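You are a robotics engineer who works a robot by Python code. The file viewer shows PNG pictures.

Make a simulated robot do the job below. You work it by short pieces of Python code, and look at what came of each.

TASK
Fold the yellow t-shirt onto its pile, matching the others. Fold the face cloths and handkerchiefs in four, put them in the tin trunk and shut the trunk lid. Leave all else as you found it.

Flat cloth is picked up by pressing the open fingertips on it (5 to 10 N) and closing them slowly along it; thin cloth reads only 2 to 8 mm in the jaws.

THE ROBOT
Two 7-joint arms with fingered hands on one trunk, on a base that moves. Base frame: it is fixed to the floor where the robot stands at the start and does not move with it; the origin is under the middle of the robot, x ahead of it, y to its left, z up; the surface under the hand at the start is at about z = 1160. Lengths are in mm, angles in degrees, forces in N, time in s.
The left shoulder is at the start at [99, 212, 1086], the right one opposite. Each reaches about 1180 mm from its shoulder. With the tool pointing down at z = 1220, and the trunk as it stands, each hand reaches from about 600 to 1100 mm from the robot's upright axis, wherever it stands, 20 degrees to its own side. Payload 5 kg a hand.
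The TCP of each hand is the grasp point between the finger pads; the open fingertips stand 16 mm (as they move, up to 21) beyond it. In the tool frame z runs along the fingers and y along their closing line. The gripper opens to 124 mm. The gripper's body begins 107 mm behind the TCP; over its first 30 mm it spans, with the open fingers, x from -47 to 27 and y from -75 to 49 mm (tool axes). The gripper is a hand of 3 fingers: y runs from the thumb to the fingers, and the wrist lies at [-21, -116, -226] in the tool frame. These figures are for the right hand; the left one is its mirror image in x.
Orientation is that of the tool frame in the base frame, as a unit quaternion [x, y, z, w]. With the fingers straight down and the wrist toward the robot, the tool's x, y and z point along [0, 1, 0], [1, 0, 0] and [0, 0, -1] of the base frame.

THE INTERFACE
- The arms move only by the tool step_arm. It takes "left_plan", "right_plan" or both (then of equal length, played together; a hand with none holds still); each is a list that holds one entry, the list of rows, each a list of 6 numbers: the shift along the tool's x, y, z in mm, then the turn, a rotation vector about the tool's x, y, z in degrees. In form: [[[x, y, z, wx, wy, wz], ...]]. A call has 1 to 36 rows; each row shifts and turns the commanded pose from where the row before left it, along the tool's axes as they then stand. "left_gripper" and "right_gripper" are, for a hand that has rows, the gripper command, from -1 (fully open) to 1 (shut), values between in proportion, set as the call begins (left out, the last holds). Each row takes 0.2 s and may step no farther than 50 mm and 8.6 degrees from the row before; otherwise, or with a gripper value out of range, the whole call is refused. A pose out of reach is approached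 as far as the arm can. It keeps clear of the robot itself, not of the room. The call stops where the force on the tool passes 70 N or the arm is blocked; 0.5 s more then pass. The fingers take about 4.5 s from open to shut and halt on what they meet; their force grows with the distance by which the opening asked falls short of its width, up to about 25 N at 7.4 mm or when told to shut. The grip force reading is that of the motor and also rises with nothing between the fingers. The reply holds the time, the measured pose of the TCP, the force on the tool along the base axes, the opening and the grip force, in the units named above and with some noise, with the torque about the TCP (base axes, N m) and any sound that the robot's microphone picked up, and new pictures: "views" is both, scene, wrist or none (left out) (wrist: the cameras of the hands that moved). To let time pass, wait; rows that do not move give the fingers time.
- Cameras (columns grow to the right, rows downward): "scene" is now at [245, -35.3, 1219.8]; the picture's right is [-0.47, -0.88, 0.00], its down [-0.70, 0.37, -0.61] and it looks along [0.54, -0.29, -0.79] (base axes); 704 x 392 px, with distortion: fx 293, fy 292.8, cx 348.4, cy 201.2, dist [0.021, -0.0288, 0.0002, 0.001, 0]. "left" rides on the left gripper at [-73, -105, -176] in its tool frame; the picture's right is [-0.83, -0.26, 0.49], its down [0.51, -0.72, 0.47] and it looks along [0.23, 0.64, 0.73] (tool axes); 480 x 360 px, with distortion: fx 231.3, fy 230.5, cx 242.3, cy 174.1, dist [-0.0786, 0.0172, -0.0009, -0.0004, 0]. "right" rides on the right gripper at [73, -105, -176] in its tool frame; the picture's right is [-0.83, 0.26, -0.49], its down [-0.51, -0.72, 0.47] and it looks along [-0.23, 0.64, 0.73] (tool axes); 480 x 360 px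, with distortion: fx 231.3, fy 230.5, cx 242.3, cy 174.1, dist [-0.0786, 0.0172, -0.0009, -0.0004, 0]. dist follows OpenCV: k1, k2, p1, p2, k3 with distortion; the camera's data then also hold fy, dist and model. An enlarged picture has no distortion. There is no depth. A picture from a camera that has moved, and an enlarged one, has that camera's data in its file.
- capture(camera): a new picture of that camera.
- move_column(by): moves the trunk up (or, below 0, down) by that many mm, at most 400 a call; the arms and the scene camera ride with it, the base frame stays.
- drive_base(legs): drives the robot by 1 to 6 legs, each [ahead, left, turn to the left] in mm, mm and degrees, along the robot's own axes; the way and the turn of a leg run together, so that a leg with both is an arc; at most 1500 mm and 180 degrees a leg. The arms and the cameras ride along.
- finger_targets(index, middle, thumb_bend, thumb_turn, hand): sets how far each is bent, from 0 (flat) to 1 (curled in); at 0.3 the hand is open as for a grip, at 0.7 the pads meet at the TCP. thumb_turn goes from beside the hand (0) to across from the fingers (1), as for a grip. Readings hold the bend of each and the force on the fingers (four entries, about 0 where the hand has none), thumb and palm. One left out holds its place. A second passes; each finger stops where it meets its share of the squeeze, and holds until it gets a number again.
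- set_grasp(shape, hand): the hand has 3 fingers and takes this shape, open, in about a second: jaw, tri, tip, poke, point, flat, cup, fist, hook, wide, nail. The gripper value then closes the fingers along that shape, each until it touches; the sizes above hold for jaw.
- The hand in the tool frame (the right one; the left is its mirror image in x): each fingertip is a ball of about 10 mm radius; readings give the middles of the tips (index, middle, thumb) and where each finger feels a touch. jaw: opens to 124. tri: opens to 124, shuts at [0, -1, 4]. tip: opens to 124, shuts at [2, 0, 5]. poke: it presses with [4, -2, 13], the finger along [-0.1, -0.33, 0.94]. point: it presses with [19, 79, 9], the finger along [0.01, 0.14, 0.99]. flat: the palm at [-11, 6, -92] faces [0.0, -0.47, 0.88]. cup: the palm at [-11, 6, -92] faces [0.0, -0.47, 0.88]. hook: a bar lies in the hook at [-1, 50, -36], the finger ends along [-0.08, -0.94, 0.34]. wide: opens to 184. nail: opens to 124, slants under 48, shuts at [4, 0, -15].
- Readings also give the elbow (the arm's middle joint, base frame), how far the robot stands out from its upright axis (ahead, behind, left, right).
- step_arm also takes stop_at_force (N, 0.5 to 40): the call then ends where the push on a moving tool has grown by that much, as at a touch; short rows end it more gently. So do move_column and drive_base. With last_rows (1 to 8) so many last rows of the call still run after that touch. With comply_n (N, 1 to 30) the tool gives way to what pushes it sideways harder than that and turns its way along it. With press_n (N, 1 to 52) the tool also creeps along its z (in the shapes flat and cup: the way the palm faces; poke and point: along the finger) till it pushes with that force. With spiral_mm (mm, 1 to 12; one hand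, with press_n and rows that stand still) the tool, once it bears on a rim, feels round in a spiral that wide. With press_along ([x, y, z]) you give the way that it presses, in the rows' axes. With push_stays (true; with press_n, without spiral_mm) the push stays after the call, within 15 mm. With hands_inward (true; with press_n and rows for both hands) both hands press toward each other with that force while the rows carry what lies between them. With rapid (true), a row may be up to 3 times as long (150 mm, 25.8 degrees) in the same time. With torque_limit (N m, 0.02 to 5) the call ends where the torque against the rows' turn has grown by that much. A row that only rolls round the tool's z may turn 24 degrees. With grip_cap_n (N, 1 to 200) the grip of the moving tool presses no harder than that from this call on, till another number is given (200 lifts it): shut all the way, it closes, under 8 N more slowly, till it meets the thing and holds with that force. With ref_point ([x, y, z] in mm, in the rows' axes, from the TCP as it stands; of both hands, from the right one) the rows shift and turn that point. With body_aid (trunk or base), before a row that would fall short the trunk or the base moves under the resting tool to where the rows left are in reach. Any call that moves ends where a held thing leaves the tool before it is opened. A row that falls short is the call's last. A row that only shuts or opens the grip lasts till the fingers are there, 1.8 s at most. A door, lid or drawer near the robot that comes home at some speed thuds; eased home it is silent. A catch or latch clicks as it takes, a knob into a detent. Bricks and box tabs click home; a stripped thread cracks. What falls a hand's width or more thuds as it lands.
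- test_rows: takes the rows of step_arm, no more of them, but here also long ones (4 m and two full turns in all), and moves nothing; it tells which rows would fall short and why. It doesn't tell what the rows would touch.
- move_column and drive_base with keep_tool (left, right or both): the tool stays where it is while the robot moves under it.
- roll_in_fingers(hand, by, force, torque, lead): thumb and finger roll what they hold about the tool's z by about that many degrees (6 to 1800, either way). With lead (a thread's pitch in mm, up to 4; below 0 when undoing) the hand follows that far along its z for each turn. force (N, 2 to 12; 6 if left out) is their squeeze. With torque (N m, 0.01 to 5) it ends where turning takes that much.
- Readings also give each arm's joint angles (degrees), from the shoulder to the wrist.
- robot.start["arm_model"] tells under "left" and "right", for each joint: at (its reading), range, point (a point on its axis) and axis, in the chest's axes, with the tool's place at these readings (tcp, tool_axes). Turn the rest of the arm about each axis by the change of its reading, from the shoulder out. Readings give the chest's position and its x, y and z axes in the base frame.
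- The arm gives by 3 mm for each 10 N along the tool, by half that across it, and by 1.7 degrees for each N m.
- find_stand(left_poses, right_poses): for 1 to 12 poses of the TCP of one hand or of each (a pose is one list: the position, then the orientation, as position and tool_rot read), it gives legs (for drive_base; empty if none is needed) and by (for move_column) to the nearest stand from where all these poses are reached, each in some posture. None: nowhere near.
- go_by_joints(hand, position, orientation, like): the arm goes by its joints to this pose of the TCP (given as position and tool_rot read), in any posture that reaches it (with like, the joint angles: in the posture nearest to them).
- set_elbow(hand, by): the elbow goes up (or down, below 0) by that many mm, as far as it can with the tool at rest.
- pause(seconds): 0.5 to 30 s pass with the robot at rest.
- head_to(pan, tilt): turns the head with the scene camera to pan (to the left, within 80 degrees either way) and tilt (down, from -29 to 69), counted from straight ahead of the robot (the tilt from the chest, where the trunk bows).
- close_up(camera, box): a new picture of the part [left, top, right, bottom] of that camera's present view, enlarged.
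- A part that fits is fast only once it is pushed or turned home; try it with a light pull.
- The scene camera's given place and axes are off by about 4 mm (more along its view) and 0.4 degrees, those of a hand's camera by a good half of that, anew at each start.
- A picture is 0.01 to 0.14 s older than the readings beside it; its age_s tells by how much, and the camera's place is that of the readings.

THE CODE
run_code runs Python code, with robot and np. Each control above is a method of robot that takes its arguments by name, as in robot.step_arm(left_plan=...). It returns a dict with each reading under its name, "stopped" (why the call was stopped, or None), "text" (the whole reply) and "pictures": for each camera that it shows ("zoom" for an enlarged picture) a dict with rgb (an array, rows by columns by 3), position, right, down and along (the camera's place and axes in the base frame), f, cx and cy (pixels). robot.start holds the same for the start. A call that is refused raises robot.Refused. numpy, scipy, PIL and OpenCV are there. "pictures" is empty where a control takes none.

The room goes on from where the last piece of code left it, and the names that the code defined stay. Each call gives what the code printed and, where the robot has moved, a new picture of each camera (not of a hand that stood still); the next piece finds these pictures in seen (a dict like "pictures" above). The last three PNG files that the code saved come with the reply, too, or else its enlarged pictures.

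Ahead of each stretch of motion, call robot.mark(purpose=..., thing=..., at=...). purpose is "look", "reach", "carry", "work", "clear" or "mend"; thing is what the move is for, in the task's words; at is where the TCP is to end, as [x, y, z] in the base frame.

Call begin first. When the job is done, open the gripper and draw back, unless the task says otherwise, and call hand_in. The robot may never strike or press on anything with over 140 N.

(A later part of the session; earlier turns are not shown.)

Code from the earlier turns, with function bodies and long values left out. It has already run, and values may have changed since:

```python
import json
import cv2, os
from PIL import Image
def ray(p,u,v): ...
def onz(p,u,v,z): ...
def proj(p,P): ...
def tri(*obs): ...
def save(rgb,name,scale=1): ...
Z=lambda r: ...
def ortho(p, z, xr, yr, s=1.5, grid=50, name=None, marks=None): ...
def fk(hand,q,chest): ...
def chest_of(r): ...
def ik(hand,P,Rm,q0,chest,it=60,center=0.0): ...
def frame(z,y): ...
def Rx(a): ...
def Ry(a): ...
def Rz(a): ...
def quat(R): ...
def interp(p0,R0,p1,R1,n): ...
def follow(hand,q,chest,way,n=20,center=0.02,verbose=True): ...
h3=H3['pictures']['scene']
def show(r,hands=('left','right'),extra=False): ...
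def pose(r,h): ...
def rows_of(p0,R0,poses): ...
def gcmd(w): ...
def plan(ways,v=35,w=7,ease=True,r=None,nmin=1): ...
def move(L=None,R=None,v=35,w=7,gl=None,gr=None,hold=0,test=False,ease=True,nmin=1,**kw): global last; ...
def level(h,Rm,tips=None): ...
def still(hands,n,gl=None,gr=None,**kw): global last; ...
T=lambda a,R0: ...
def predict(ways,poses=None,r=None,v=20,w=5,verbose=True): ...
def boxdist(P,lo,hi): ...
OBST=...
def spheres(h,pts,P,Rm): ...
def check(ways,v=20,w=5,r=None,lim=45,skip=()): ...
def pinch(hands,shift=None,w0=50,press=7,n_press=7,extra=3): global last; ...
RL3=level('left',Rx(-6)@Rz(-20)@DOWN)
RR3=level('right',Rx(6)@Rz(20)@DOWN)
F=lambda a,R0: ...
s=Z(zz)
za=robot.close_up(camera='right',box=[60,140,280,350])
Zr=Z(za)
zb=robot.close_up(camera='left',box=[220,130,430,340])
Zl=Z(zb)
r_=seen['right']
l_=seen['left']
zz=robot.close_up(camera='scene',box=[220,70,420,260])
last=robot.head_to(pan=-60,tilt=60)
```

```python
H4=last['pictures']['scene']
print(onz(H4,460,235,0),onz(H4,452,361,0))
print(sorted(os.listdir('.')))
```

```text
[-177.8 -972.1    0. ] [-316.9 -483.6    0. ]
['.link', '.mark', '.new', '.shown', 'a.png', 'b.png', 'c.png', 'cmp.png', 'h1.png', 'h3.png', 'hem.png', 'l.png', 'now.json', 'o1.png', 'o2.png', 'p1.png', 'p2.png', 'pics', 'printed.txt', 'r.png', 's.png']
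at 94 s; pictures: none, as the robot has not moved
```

```python
print(sorted(os.listdir('pics')))
zz=robot.close_up(camera='scene',box=[400,170,540,392]); save(Z(zz)['rgb'],'s.png',1.2)
```

```text
['000_left.json', '000_left.png', '000_right.json', '000_right.png', '000_scene.json', '000_scene.png', '001_left.json', '001_left.png', '001_right.json', '001_right.png', '001_scene.json', '001_scene.png', '002_zoom.json', '002_zoom.png', '003_zoom.json', '003_zoom.png', '004_scene.json', '004_scene.png', '005_left.json', '005_left.png', '005_right.json', '005_right.png', '005_scene.json', '005_scene.png', '006_zoom.json', '006_zoom.png', '007_zoom.json', '007_zoom.png', '008_zoom.json', '008_zoom.png', '009_zoom.json', '009_zoom.png', '010_zoom.json', '010_zoom.png', '011_zoom.json', '011_zoom.png', '012_scene.json', '012_scene.png', '013_zoom.json', '013_zoom.png', '014_left.json', '014_left.png', '014_right.json', '014_right.png', '014_scene.json', '014_scene.png', '015_zoom.json', '015_zoom.png', '016_zoom.json', '016_zoom.png', '017_zoom.json', '017_zoom.png', '018_zoom.json', '018_zoom.png', '019_zoom.json', '019_zoom.png', '020_zoom.json', '020_zoom.png', '021_zoom.json', '021_zoom.png', '023_left.json', '023_left.png', '023_right.json', '023_right.png', '023_scene.json', '023_scene.png', '024_scene.json', '024_scene.png', '025_left.json', '025_left.png', '025_right.json', '025_right.png', '025_scene.json', '025_scene.png', '026_scene.json', '026_scene.png', '027_scene.json', '027_scene.png', '028_left.json', '028_left.png', '028_right.json', '028_right.png', '028_scene.json', '028_scene.png', '029_zoom.json', '029_zoom.png', '031_left.json', '031_left.png', '031_right.json', '031_right.png', '031_scene.json', '031_scene.png', '033_left.json', '033_left.png', '033_right.json',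 '033_right.png', '033_scene.json', '033_scene.png', '036_zoom.json', '036_zoom.png', '037_left.json', '037_left.png', '037_right.json', '037_right.png', '037_scene.json', '037_scene.png', '039_left.json', '039_left.png', '039_right.json', '039_right.png', '039_scene.json', '039_scene.png', '041_zoom.json', '041_zoom.png', '042_zoom.json', '042_zoom.png', '043_left.json', '043_left.png', '043_right.json', '043_right.png', '043_scene.json', '043_scene.png', '045_zoom.json', '045_zoom.png', '046_left.json', '046_left.png', '046_right.json', '046_right.png', '046_scene.json', '046_scene.png', '047_zoom.json', '047_zoom.png', '050_zoom.json', '050_zoom.png', '051_left.json', '051_left.png', '051_right.json', '051_right.png', '051_scene.json', '051_scene.png', '052_zoom.json', '052_zoom.png', '055_left.json', '055_left.png', '055_right.json', '055_right.png', '055_scene.json', '055_scene.png', '056_left.json', '056_left.png', '057_zoom.json', '057_zoom.png', '059_zoom.json', '059_zoom.png', '060_left.json', '060_left.png', '060_right.json', '060_right.png', '060_scene.json', '060_scene.png', '062_zoom.json', '062_zoom.png', '063_left.json', '063_left.png', '063_right.json', '063_right.png', '063_scene.json', '063_scene.png', '064_zoom.json', '064_zoom.png', '068_zoom.json', '068_zoom.png', '069_left.json', '069_left.png', '069_right.json', '069_right.png', '069_scene.json', '069_scene.png', '071_zoom.json', '071_zoom.png', '072_left.json', '072_left.png', '072_right.json', '072_right.png', '072_scene.json', '072_scene.png', '073_zoom.json', '073_zoom.png', '074_zoom.json', '074_zoom.png', '076_zoom.json', '076_zoom.png', '077_left.json', '077_left.png', '077_right.json', '077_right.png', '077_scene.json', '077_scene.png', '079_left.json', '079_left.png', '079_right.json', '079_right.png',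 '079_scene.json', '079_scene.png', '081_zoom.json', '081_zoom.png', '082_left.json', '082_left.png', '082_right.json', '082_right.png', '082_scene.json', '082_scene.png', '086_zoom.json', '086_zoom.png', '087_left.json', '087_left.png', '087_right.json', '087_right.png', '087_scene.json', '087_scene.png', '090_zoom.json', '090_zoom.png', '091_left.json', '091_left.png', '091_right.json', '091_right.png', '091_scene.json', '091_scene.png', '092_zoom.json', '092_zoom.png', '093_zoom.json', '093_zoom.png', '094_scene.json', '094_scene.png', '095_zoom.json', '095_zoom.png', '096_left.json', '096_left.png', '096_right.json', '096_right.png', '096_scene.json', '096_scene.png', '097_scene.json', '097_scene.png', '098_left.json', '098_left.png', '098_right.json', '098_right.png', '098_scene.json', '098_scene.png']
at 94 s; pictures: s.png
```

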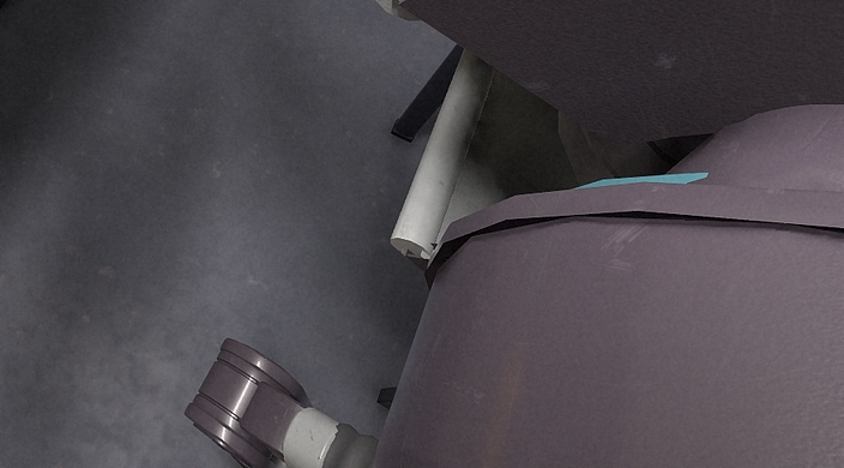

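```python
def load(n):
    d=json.load(open('pics/%s.json'%n)); d={k:(np.array(v) if isinstance(v,list) else v) for k,v in d.items()}
    d['rgb']=np.array(Image.open('pics/%s.png'%n).convert('RGB')); return d
a=load('051_left'); b=load('060_left')
save(np.hstack([a['rgb'][0:100,340:480],b['rgb'][0:100,340:480]]),'cmp.png',5.5)
ortho(a,0,(-1000,600),(-1800,0),s=0.5,grid=200,name='o1.png')
ortho(b,0,(-1000,600),(-1800,0),s=0.5,grid=200,name='o2.png')
```

```text
at 94 s; pictures: cmp.png, o1.png, o2.png
```

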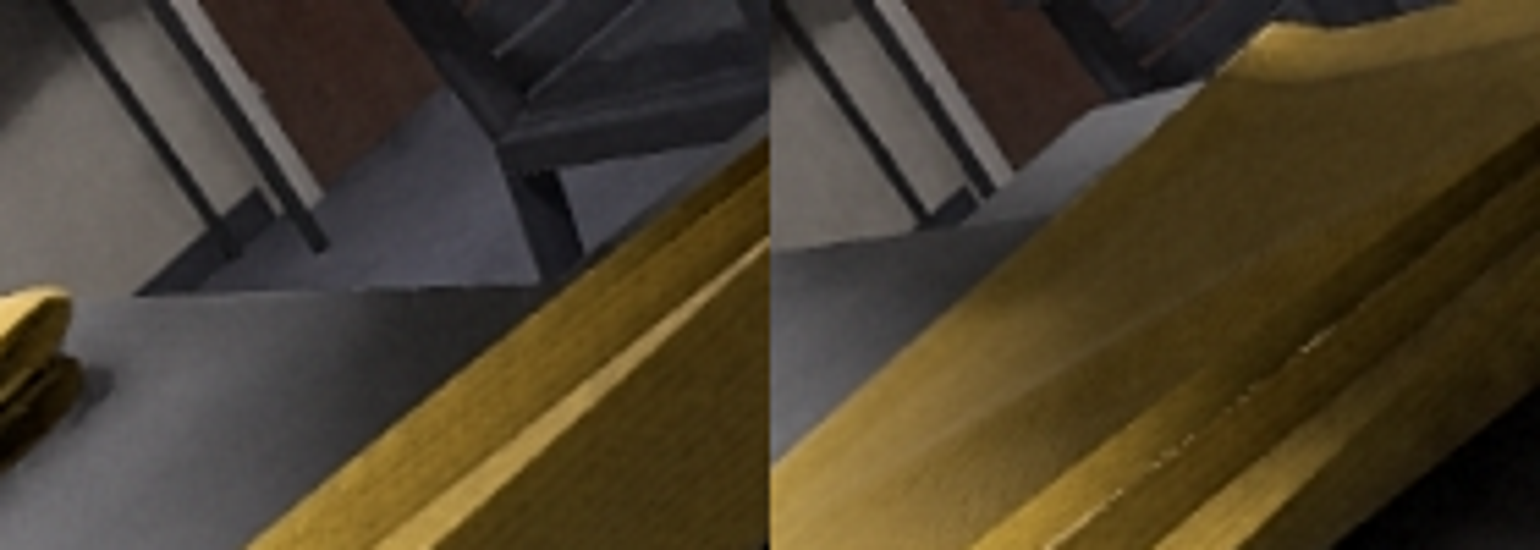

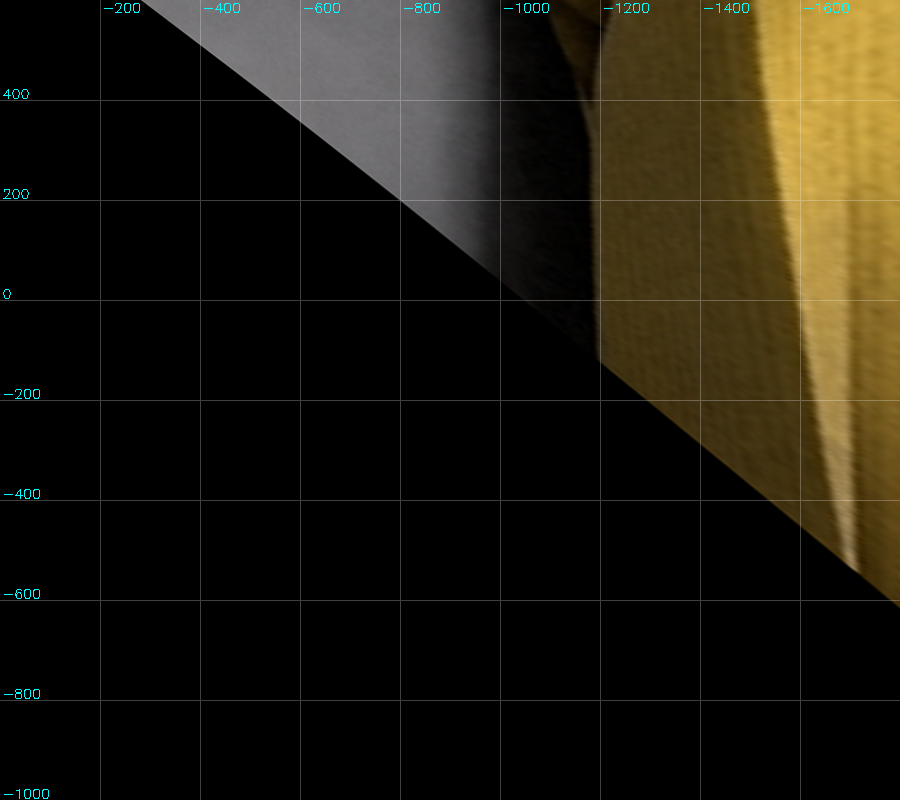

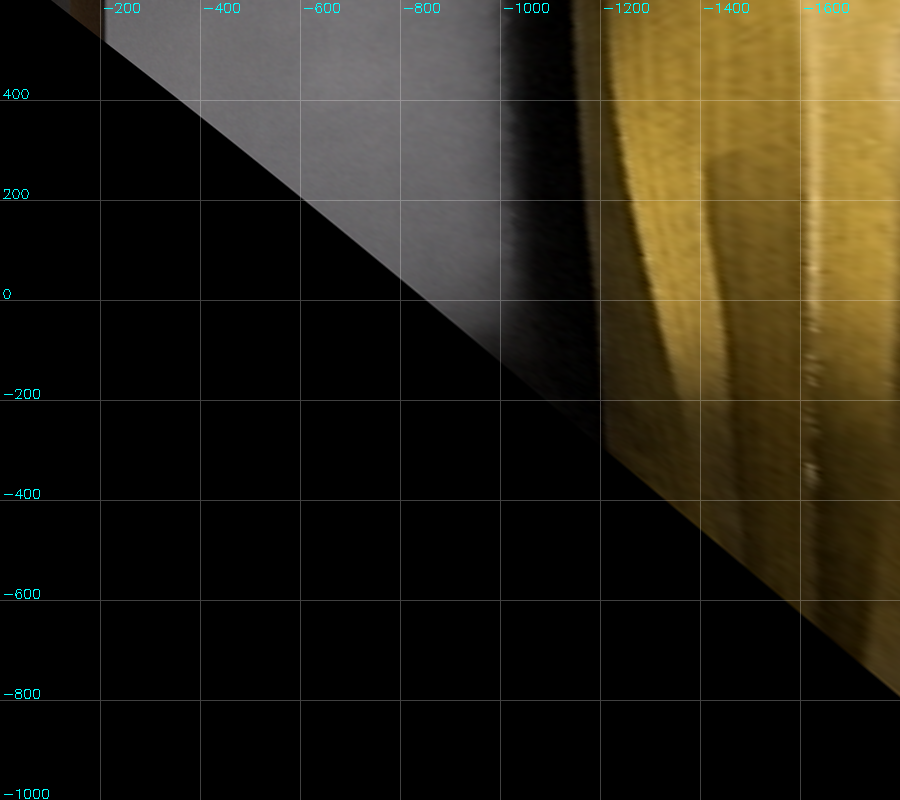

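```python
OBST['chair']=([-750,-1020,0],[-130,-450,950])
o,r=ray(a,432,27); print([ (o+r*t).round() for t in (1200,1400,1500,1600)])
yc=-421
def RB(h,tilt,roll): return Rx(-roll if h=='left' else roll)@F(tilt,RL3 if h=='left' else RR3)
wL=[([490,-250,1004],RB('left',38,6)),([520,yc+50,1004],RB('left',44,11)),([648,yc+53,1003],RB('left',45,12))]
wR=[([490,-356,1004],RB('right',38,6)),([520,yc-56,1004],RB('right',44,11)),([648,yc-53,1003],RB('right',45,12))]
lay=[(625,962),(570,905),(515,877),(466,869)]
wL2=[([x,yc+53,z],RB('left',42,12)) for x,z in lay]; wR2=[([x,yc-53,z],RB('right',42,12)) for x,z in lay]
check(dict(left=wL+wL2,right=wR+wR2),lim=70)
move(L=wL+wL2,R=wR+wR2,v=20,test=True);
```

```text
[array([  59., -903.,  585.]), array([  -28., -1073.,   526.]), array([  -71., -1158.,   497.]), array([ -115., -1243.,   467.])]
left 34 rows; end q [ 122.   23. -106.  127.   -6.  -85.  103.] elb [ 331.  156. 1044.] err 0.0 minmargin J4 9 | near: {'shelf': (24, 'hand', 17), 'bracket': (62, 'hand', 20), 'pile': (49, 'thumb', 30)}
right 34 rows; end q [ 54.  80. -35. 135. -11. -31.  88.] elb [ -60. -892.  994.] err 0.0 minmargin J4 6 | near: {'shelf': (24, 'hand', 17), 'pile': (49, 'thumb', 30), 'chair': (6, 'fore', 33)}
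  arm-arm (25, 'cam', 'cam', 0)
34 rows; every row is in reach
left fingertips at the last pose, as now bent (base frame): [[469.0, -380.0, 868.0], [481.0, -356.0, 871.0], [461.0, -363.0, 858.0]]
right fingertips at the last pose, as now bent (base frame): [[470.0, -464.0, 869.0], [477.0, -487.0, 870.0], [458.0, -476.0, 856.0]]
at 94 s; pictures: scene
```

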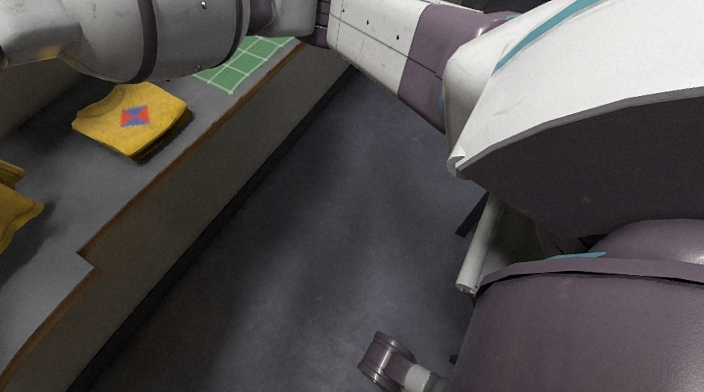

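```python
print(a['position'],a['along'])
print(proj(a,[[-178,-972,z] for z in (0,200,450,900)]))
print(proj(a,[[-317,-484,z] for z in (0,200,450,900)]))
for z in (800,850,900,950): print(z,onz(h3,590,148,z),onz(h3,510,145,z))
save(h3['rgb'][110:200,460:640],'cmp.png',7)
save(a['rgb'][0:120,300:480],'l.png',7)
o,r=ray(H4,488,192); print([ (o+r*t).round() for t in (1000,1100,1200,1300,1400)])
```

```text
[582.  117.7 939.3] [ 0.4 -0.9 -0.3]
[[ 535.9   96.7]
 [ 519.9   60.5]
 [ 496.6    8.5]
 [ 444.1 -111.6]]
[[  1516.5    -18.3]
 [  1700.6   -229.3]
 [  2262.9   -800.3]
 [  9945.1 -10594. ]]
800 [ -648.7 -1516.1   800. ] [ -305.8 -1493.1   800. ]
850 [ -555.6 -1358.5   850. ] [ -250.5 -1338.1   850. ]
900 [ -462.4 -1201.    900. ] [ -195.3 -1183.1   900. ]
950 [ -369.3 -1043.4   950. ] [ -140. -1028.   950.]
[array([-142., -897.,  441.]), array([-156., -959.,  365.]), array([ -169., -1022.,   288.]), array([ -182., -1084.,   211.]), array([ -196., -1147.,   134.])]
at 94 s; pictures: cmp.png, l.png
```

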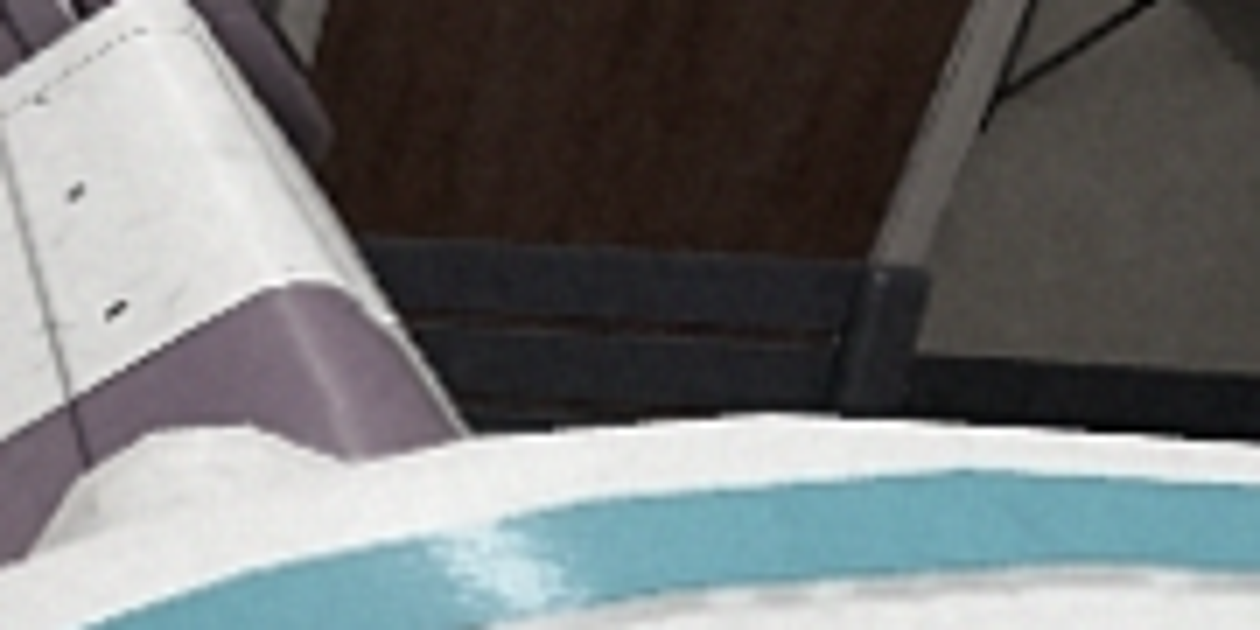

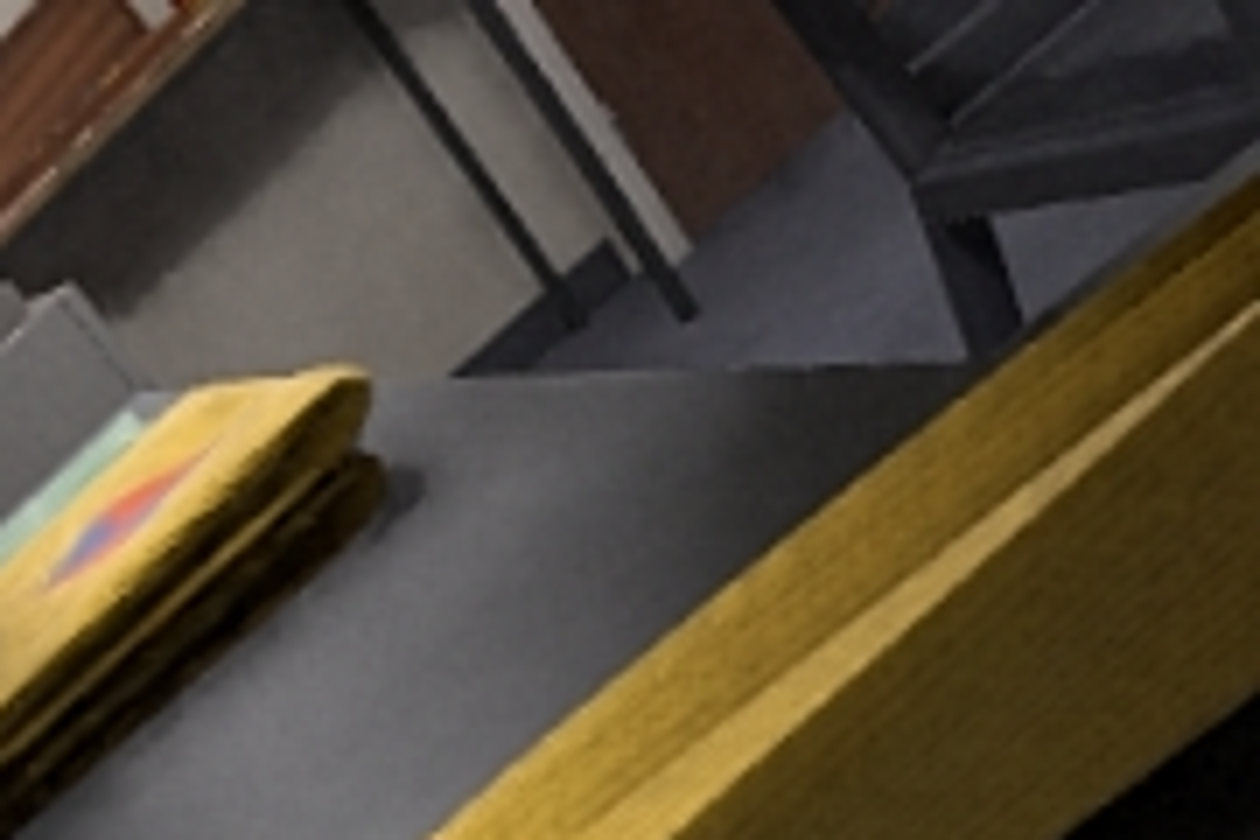

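```python
OBST['chair']=([-600,-1330,0],[-80,-1180,920]); OBST['seat']=([-620,-1300,0],[-90,-850,500])
robot.mark(purpose="carry", thing="yellow t-shirt", at=[648,-474,1003])
last=robot.head_to(pan=-22,tilt=36)
move(L=wL,R=wR,v=20,w=4); show(last)
zz=robot.close_up(camera='scene',box=[260,110,440,280]); save(Z(zz)['rgb'],'s.png',1.5)
```

```text
t 100.7 stopped: None
  left pos [648.1, -367.7, 1002.8] F [-0.8, 0.2, 0.6] w 0.0 gf 25.2 ff [0.0, 0.1, 0.0, 0.0, 0.1, 0.0]
     q [132.9, 23.8, -99.6, 106.9, 6.3, -63.4, 97.7] elb [330.0, 158.9, 1131.9] tips [[-10.5, 4.5, 4.7], [14.5, 10.4, 5.5], [2.5, -11.2, 3.1]]
  right pos [647.4, -474.5, 1003.6] F [-0.1, -0.1, -0.3] w 0.0 gf 24.7 ff [0.1, 0.0, 0.1, 0.0, 0.0, 0.0]
     q [92.3, 64.3, -50.4, 113.9, 25.5, -31.5, 54.7] elb [84.9, -844.1, 975.1] tips [[8.2, 4.4, 5.7], [-15.5, 6.5, 4.0], [-0.1, -14.8, 4.1]]
   left joints allow a turn about the tool's z of : [350.0, -110.0]
   right joints allow a turn about the tool's z of : [140.0, -20.0]
   stops so far : 2
at 101 s; pictures: scene, right, left, s.png
```

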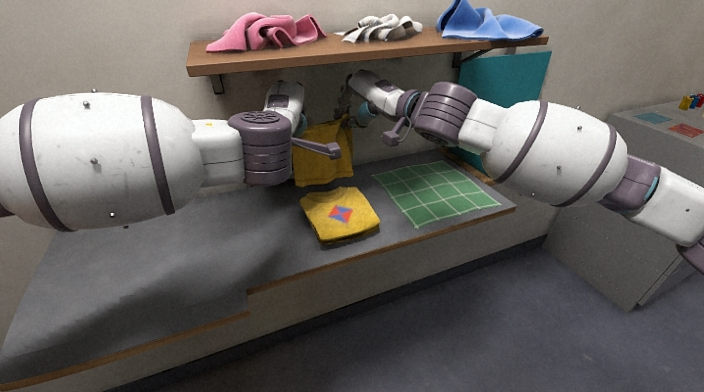

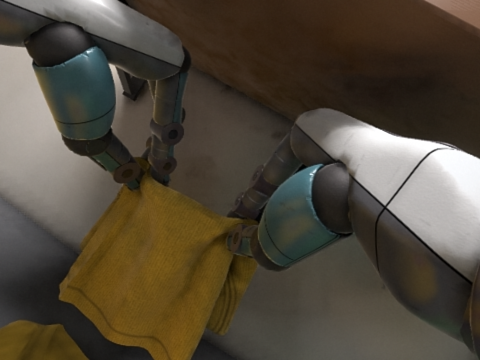

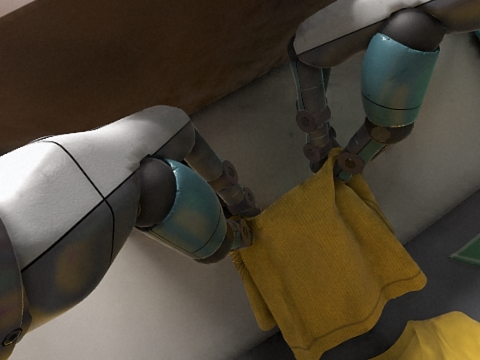

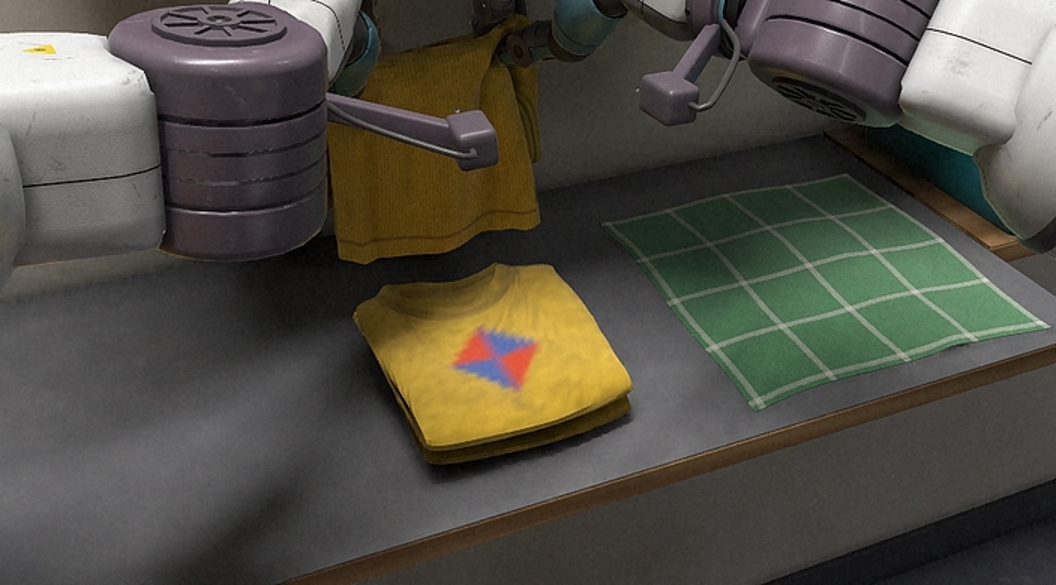

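```python
s=Z(zz); r_=seen['right']; l_=seen['left']
print('hem R',tri((s,538/1.5,226/1.5),(l_,427,284)))
print('hem L',tri((s,340/1.5,259/1.5),(r_,60,298)))
print('shoulder R',tri((s,540/1.5,160/1.5),(r_,224,334)))
o,r=ray(l_,265,331); print('shoulder L',[(o+r*(x-o[0])/r[0]).round() for x in (680,690,700)])
SH1={}
for n,b in dict(pink=[200,0,335,70],white=[325,0,435,62],blue=[430,0,555,68]).items():
    SH1[n]=Z(robot.close_up(camera='scene',box=b)); save(SH1[n]['rgb'],n+'.png',1.5)
```

```text
hem R (array([ 633.5, -495.1,  854.8]), [2.0, 2.0])
hem L (array([ 641.9, -353.5,  848.7]), [7.6, 7.6])
shoulder R (array([ 675.8, -517.4,  883.9]), [2.1, 2.1])
shoulder L [array([ 680., -329.,  877.]), array([ 690., -327.,  870.]), array([ 700., -325.,  863.])]
at 102 s; pictures: pink.png, white.png, blue.png
```

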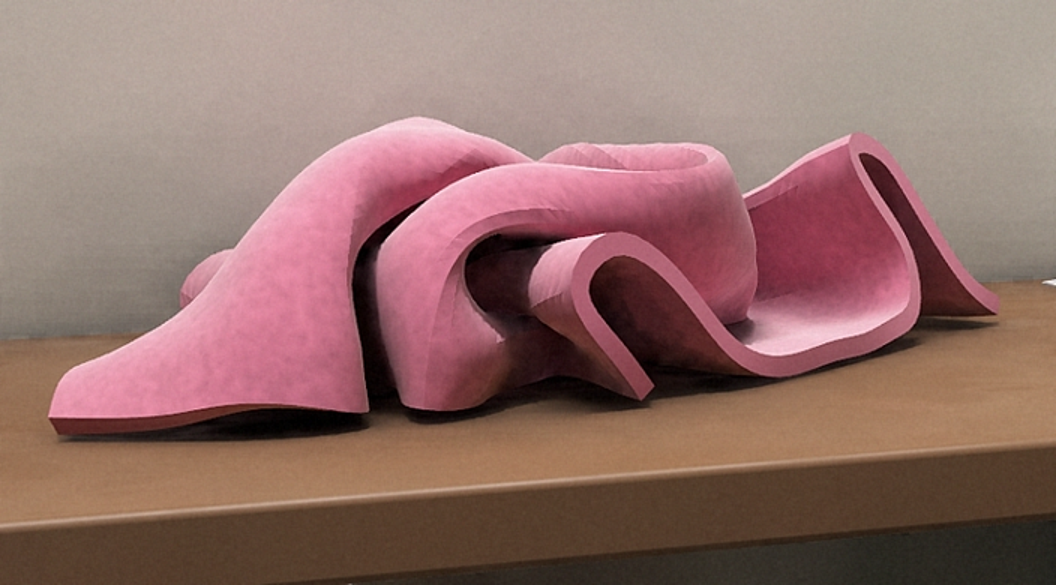

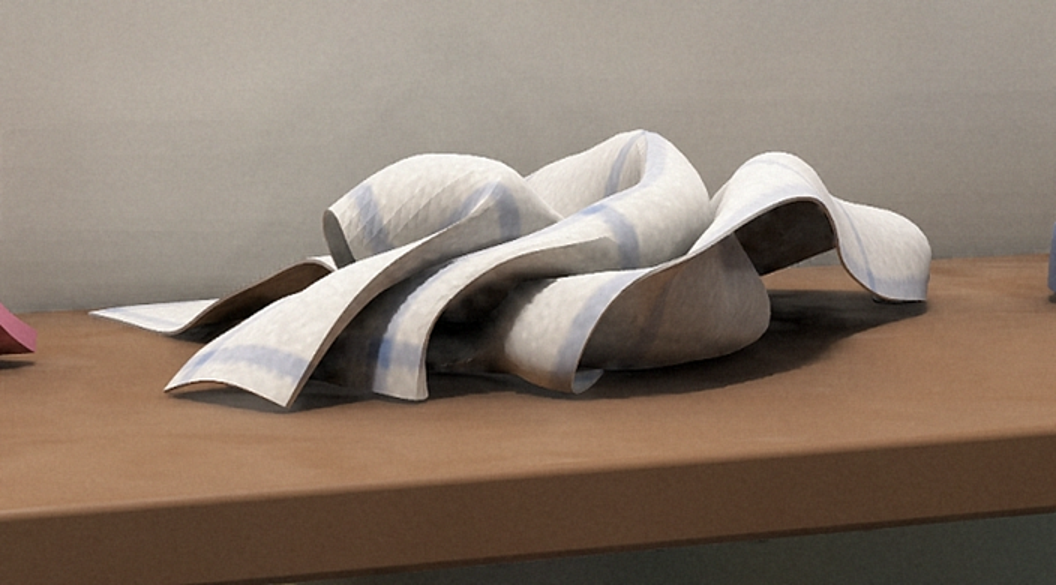

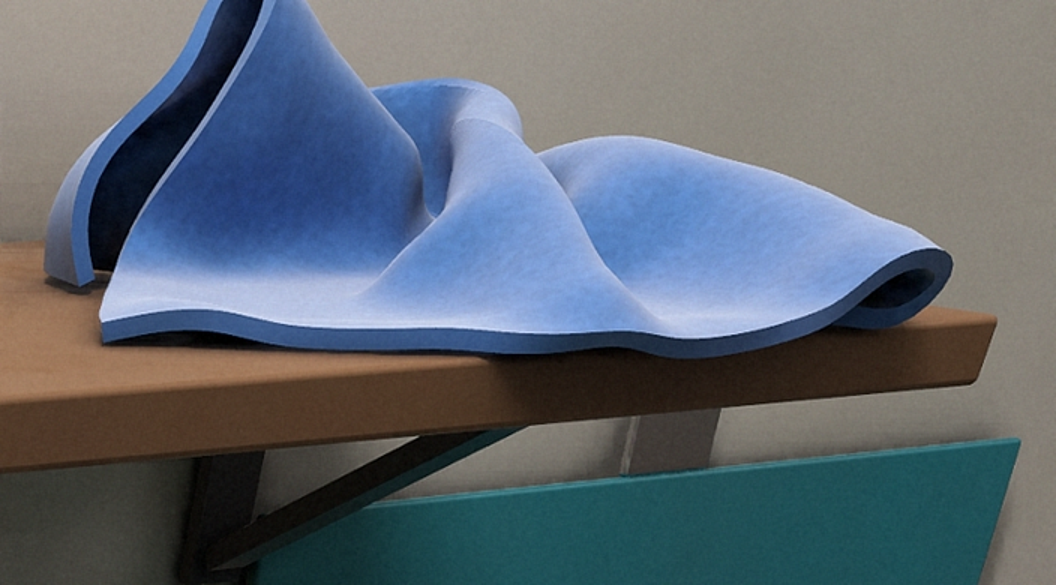

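```python
wL=[([646,yc+51,999],RB('left',45,26))]; wR=[([646,yc-51,999],RB('right',45,26))]
lay=[(625,962,26),(570,905,21),(515,877,15),(466,869,12)]
wL2=[([x,yc+52,z],RB('left',42,k)) for x,z,k in lay]; wR2=[([x,yc-52,z],RB('right',42,k)) for x,z,k in lay]
check(dict(left=wL+wL2,right=wR+wR2),lim=70)
move(L=wL+wL2,R=wR+wR2,v=20,test=True);
move(L=wL,R=wR,v=20,w=3.5); show(last)
zz=robot.close_up(camera='scene',box=[260,110,440,280]); save(Z(zz)['rgb'],'s.png',1.5)
```

```text
left 16 rows; end q [ 121.   23. -105.  127.   -6.  -85.  102.] elb [ 330.  157. 1036.] err 0.0 minmargin J4 17 | near: {'shelf': (27, 'hand', 0), 'bracket': (49, 'hand', 3), 'pile': (48, 'thumb', 12)}
right 16 rows; end q [ 48.  78. -28. 135.  -7. -31.  83.] elb [ -65. -888.  976.] err 0.0 minmargin J4 9 | near: {'shelf': (26, 'hand', 0), 'pile': (47, 'thumb', 11)}
  arm-arm (45, 'cam', 'cam', 15)
15 rows; every row is in reach
left fingertips at the last pose, as now bent (base frame): [[469.0, -383.0, 868.0], [482.0, -359.0, 872.0], [462.0, -366.0, 858.0]]
right fingertips at the last pose, as now bent (base frame): [[471.0, -462.0, 868.0], [478.0, -485.0, 869.0], [459.0, -474.0, 855.0]]
t 103.4 stopped: None
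  left pos [646.6, -370.2, 998.8] F [-0.9, 0.1, 0.5] w 0.0 gf 24.5 ff [0.0, 0.0, 0.0, 0.0, 0.0, 0.0]
     q [125.8, 25.4, -95.3, 107.7, -3.5, -63.5, 109.9] elb [326.9, 172.1, 1080.3] tips [[-10.5, 4.5, 4.7], [14.5, 10.4, 5.5], [2.5, -11.2, 3.1]]
  right pos [646.8, -472.3, 998.7] F [-0.3, -0.3, -0.4] w 0.0 gf 24.7 ff [0.1, 0.0, 0.0, 0.0, 0.0, 0.0]
     q [82.4, 62.5, -41.6, 113.4, 18.2, -26.5, 69.2] elb [72.9, -838.0, 936.7] tips [[8.2, 4.4, 5.7], [-15.5, 6.5, 4.0], [0.5, -13.6, 3.9]]
   left joints allow a turn about the tool's z of : [340.0, -110.0]
   right joints allow a turn about the tool's z of : [140.0, -310.0]
   stops so far : 2
at 104 s; pictures: scene, right, left, s.png
```

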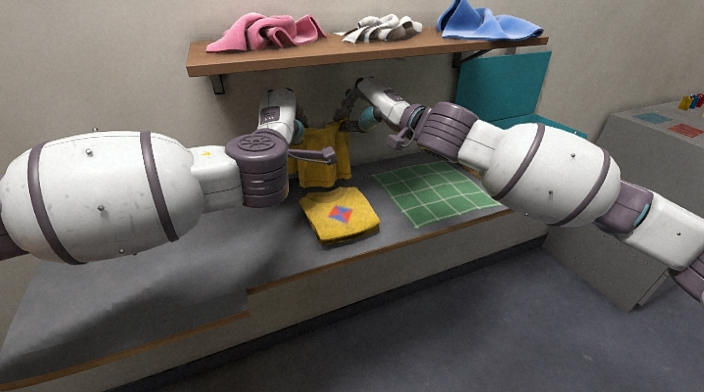

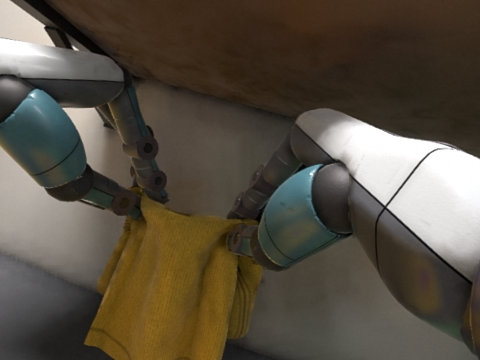

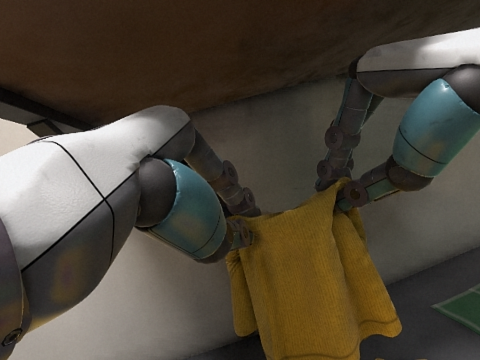

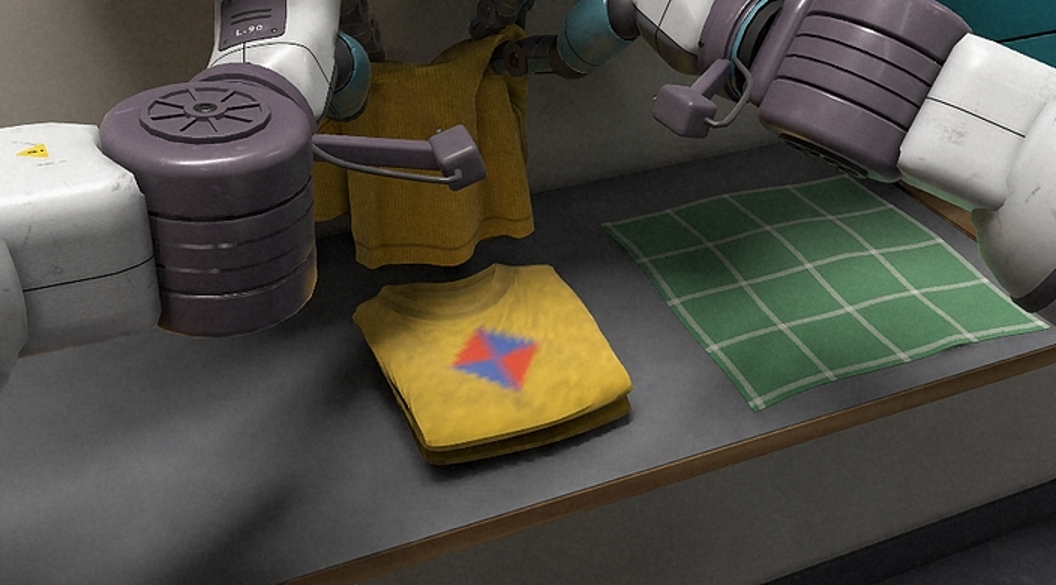

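```python
s=Z(zz); r_=seen['right']; l_=seen['left']
print('shoulder L',tri((s,316/1.5,221/1.5),(l_,241,335),(r_,99,292)))
o,r=ray(r_,240,338); print('shoulder R',[(o+r*(x-o[0])/r[0]).round() for x in (670,680,690)])
robot.mark(purpose="carry", thing="yellow t-shirt", at=[466,-473,869])
move(L=wL2,R=wR2,v=14,w=3.5); show(last)
zz=robot.close_up(camera='scene',box=[260,150,440,280]); save(Z(zz)['rgb'],'s.png',1.5)
```

```text
shoulder L (array([ 669.4, -340. ,  874.4]), [1.3, 4.2, 4.2])
shoulder R [array([ 670., -503.,  876.]), array([ 680., -504.,  869.]), array([ 690., -505.,  861.])]
t 108.2 stopped: None
  left pos [465.4, -369.2, 869.9] F [-0.2, 0.5, 0.6] w 0.0 gf 25.6 ff [0.0, 0.0, 0.0, 0.0, 0.1, 0.0]
     q [121.3, 23.5, -104.8, 127.4, -6.1, -85.1, 102.5] elb [330.0, 158.1, 1037.9] tips [[-8.7, 4.1, 5.1], [14.5, 10.4, 5.5], [4.3, -11.7, 3.1]]
  right pos [465.2, -472.0, 870.0] F [0.2, 0.3, 0.4] w 0.0 gf 24.8 ff [0.1, 0.1, 0.1, 0.1, 0.1, 0.0]
     q [49.5, 78.1, -29.4, 135.4, -7.2, -31.6, 83.6] elb [-62.9, -888.9, 979.9] tips [[8.2, 4.4, 5.7], [-15.5, 6.5, 4.0], [-0.6, -15.1, 4.6]]
   left joints allow a turn about the tool's z of : [350.0, -100.0]
   right joints allow a turn about the tool's z of : [90.0, -30.0]
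   stops so far : 2
at 108 s; pictures: scene, right, left, s.png
```

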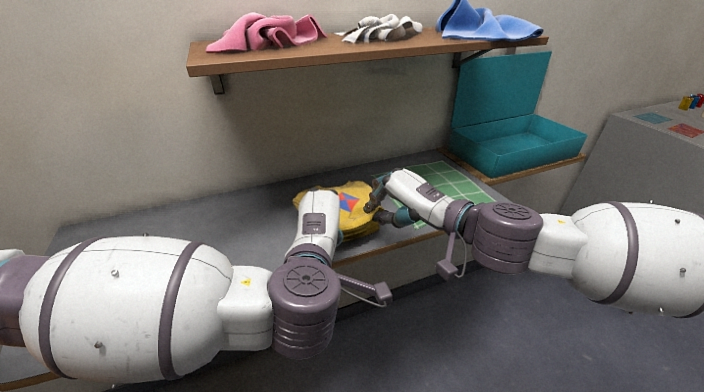

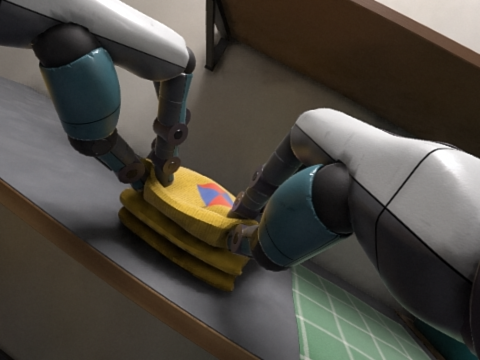

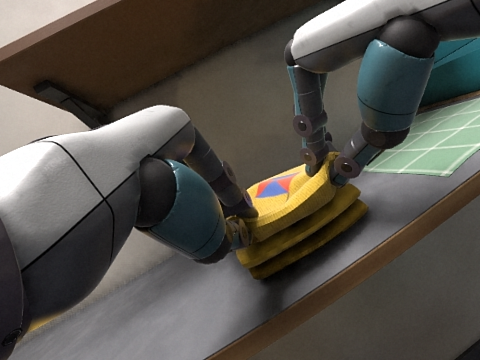

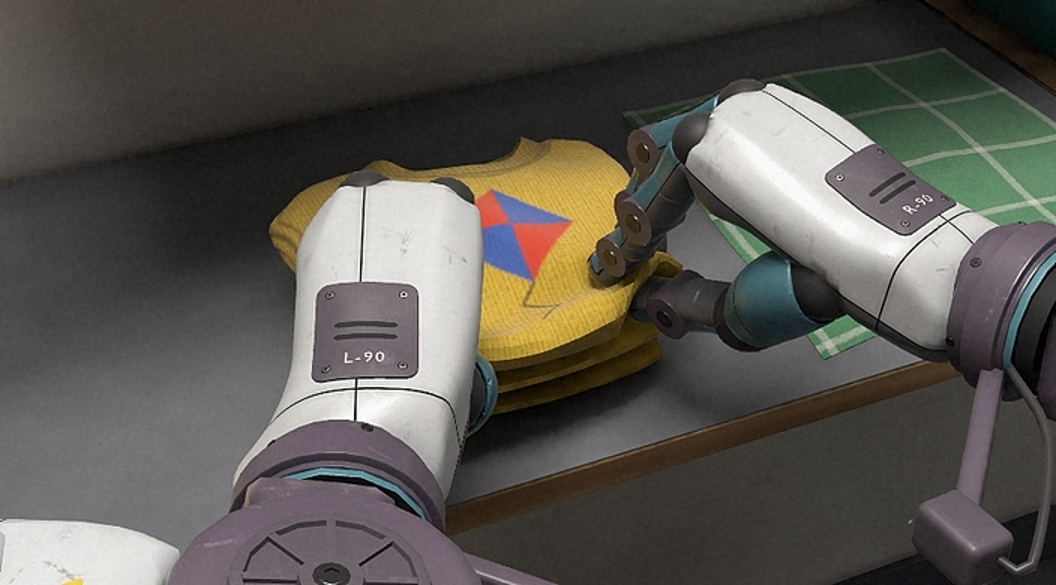

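```python
s=Z(zz); r_=seen['right']; l_=seen['left']
Zr=Z(robot.close_up(camera='right',box=[100,140,280,300])); save(Zr['rgb'],'r.png',2.5)
Zl=Z(robot.close_up(camera='left',box=[210,130,390,290])); save(Zl['rgb'],'l.png',2.5)
print('kite',tri((s,517/1.5,228/1.5),(r_,214,195),(l_,276,188)))
print('collar tips',onz(s,376/1.5,161/1.5,858),onz(s,524/1.5,138/1.5,858))
print('left bulge',onz(s,271/1.5,240/1.5,840),'right',onz(s,632/1.5,180/1.5,850))
```

```text
kite (array([ 515.9, -429.4,  869.4]), [6.9, 3.0, 4.5])
collar tips [ 619.8 -395.7  858. ] [ 611.7 -477.8  858. ]
left bulge [ 595.5 -331.   840. ] right [ 562.8 -520.3  850. ]
at 108 s; pictures: r.png, l.png
```

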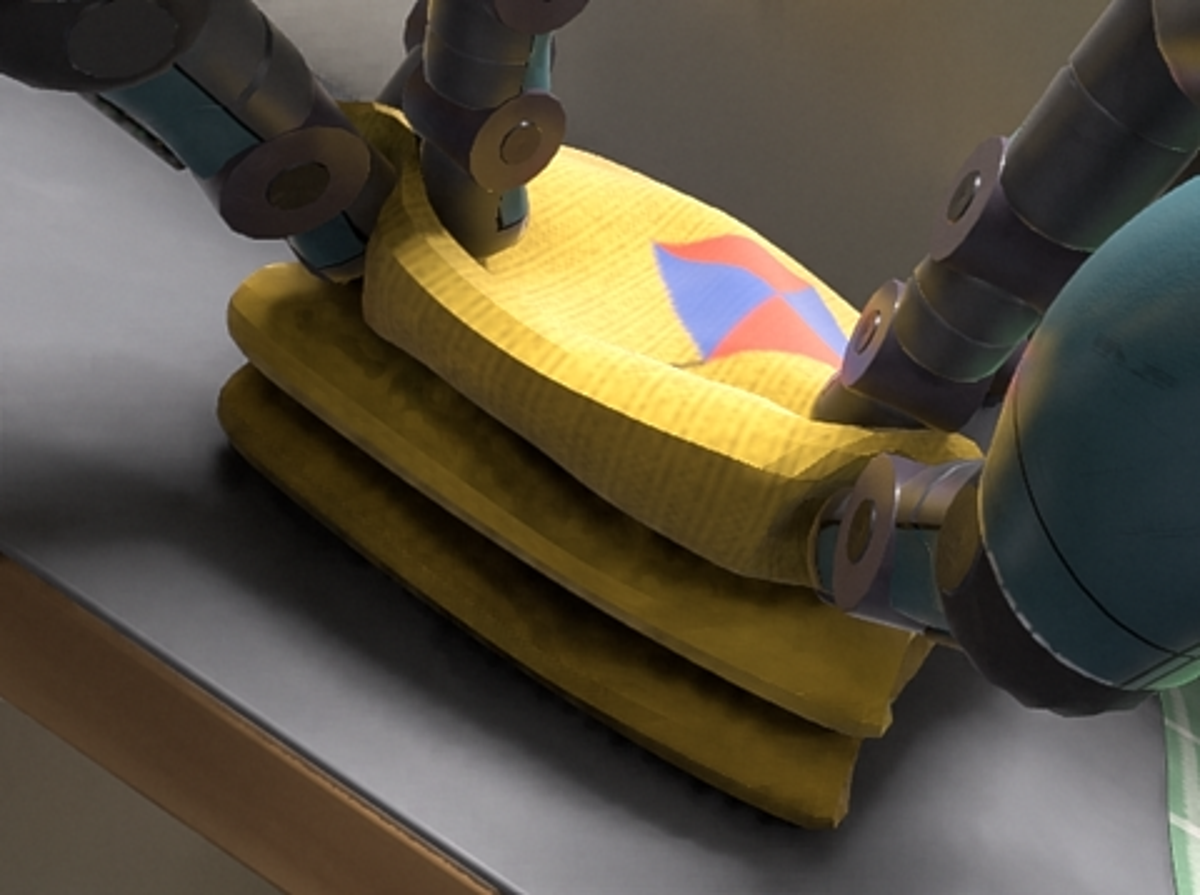

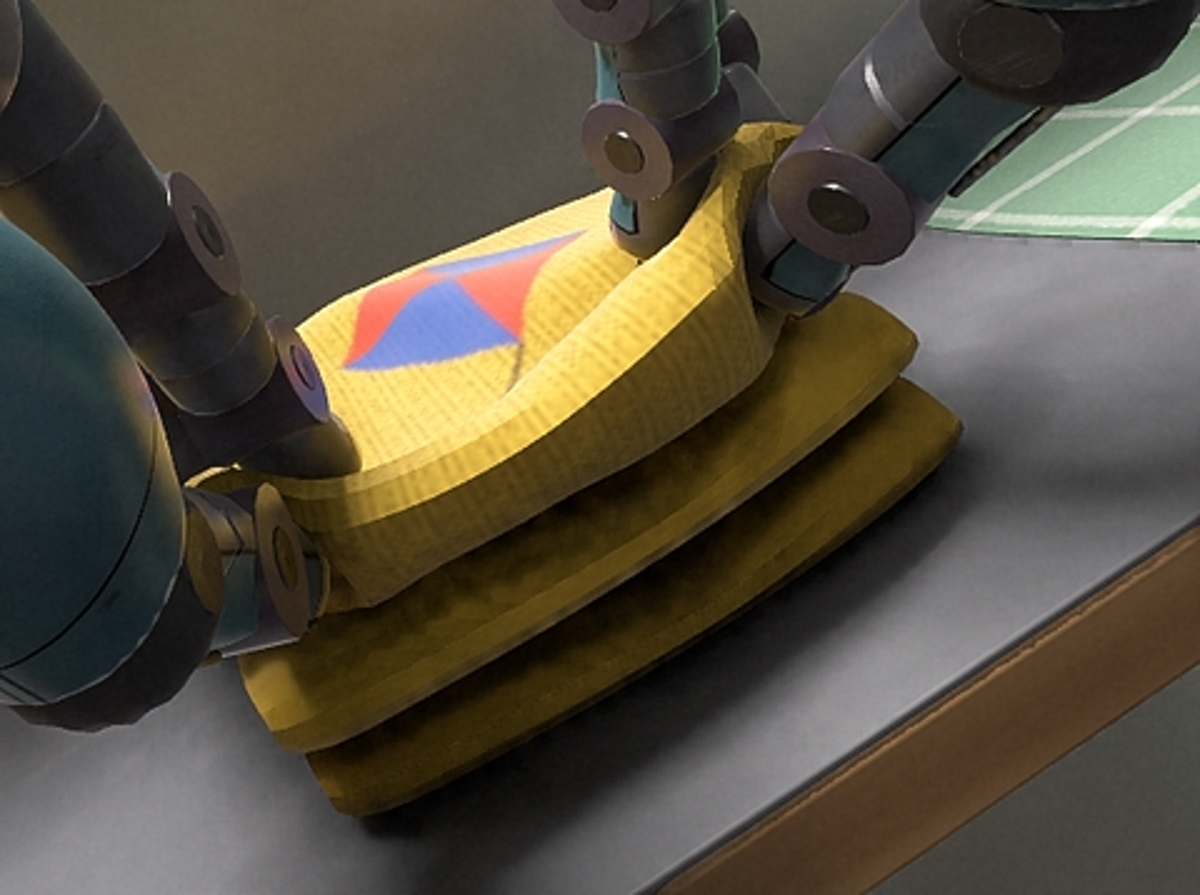

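```python
robot.mark(purpose="clear", thing="yellow t-shirt", at=[450,-560,935])
pl,Rl=pose(last,'left'); pr,Rr=pose(last,'right')
wL=[(pl+[-3,2,8],Rl),(pl-Rl[:,2]*36+[0,0,12],Rl),([450,-285,940],RB('left',25,8))]
wR=[(pr+[-3,-2,8],Rr),(pr-Rr[:,2]*36+[0,0,12],Rr),([455,-560,940],RB('right',25,4))]
check(dict(left=wL,right=wR),lim=50)
move(L=wL,R=wR,v=[1.8,9,20],w=5,gl=gcmd(46),gr=gcmd(46),ease=False); show(last)
zz=robot.close_up(camera='scene',box=[280,165,410,255]); save(Z(zz)['rgb'],'s.png',1.5)
ortho(Z(zz),856,(420,680),(-560,-290),s=3,grid=20,name='o1.png')
```

```text
left 8 rows; end q [132.  37. -96. 134.  27. -73.  92.] elb [ 281.  259. 1121.] err 0.0 minmargin J4 9 | near: {}
right 8 rows; end q [ 36. 107.  -8. 130.  42. -18.  63.] elb [ -84. -885. 1217.] err 0.0 minmargin J4 5 | near: {}
  arm-arm (47, 'cam', 'cam', 0)
t 113.0 stopped: None
  left pos [449.5, -284.3, 938.8] F [-0.4, 0.2, 0.3] w 46.3 gf 0.1 ff [0.1, 0.0, 0.0, 0.1, 0.0, 0.0]
     q [131.7, 37.2, -96.2, 133.9, 26.4, -73.4, 92.4] elb [281.0, 259.1, 1122.0] tips [[-7.8, 33.2, 4.7], [15.4, 33.5, 5.4], [-0.3, -34.2, 3.0]]
  right pos [455.2, -559.0, 939.7] F [-0.1, -0.1, 0.0] w 44.5 gf 0.0 ff [0.1, 0.0, 0.0, 0.1, 0.0, 0.0]
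     q [37.3, 101.9, -7.3, 130.1, 49.3, -22.1, 52.8] elb [-86.9, -894.1, 1181.9] tips [[8.6, 32.1, 5.5], [-15.4, 32.0, 5.2], [0.0, -34.0, 4.2]]
   left joints allow a turn about the tool's z of : [70.0, -80.0]
   right joints allow a turn about the tool's z of : [130.0, -360.0]
   stops so far : 2
at 113 s; pictures: scene, right, left, s.png, o1.png
```

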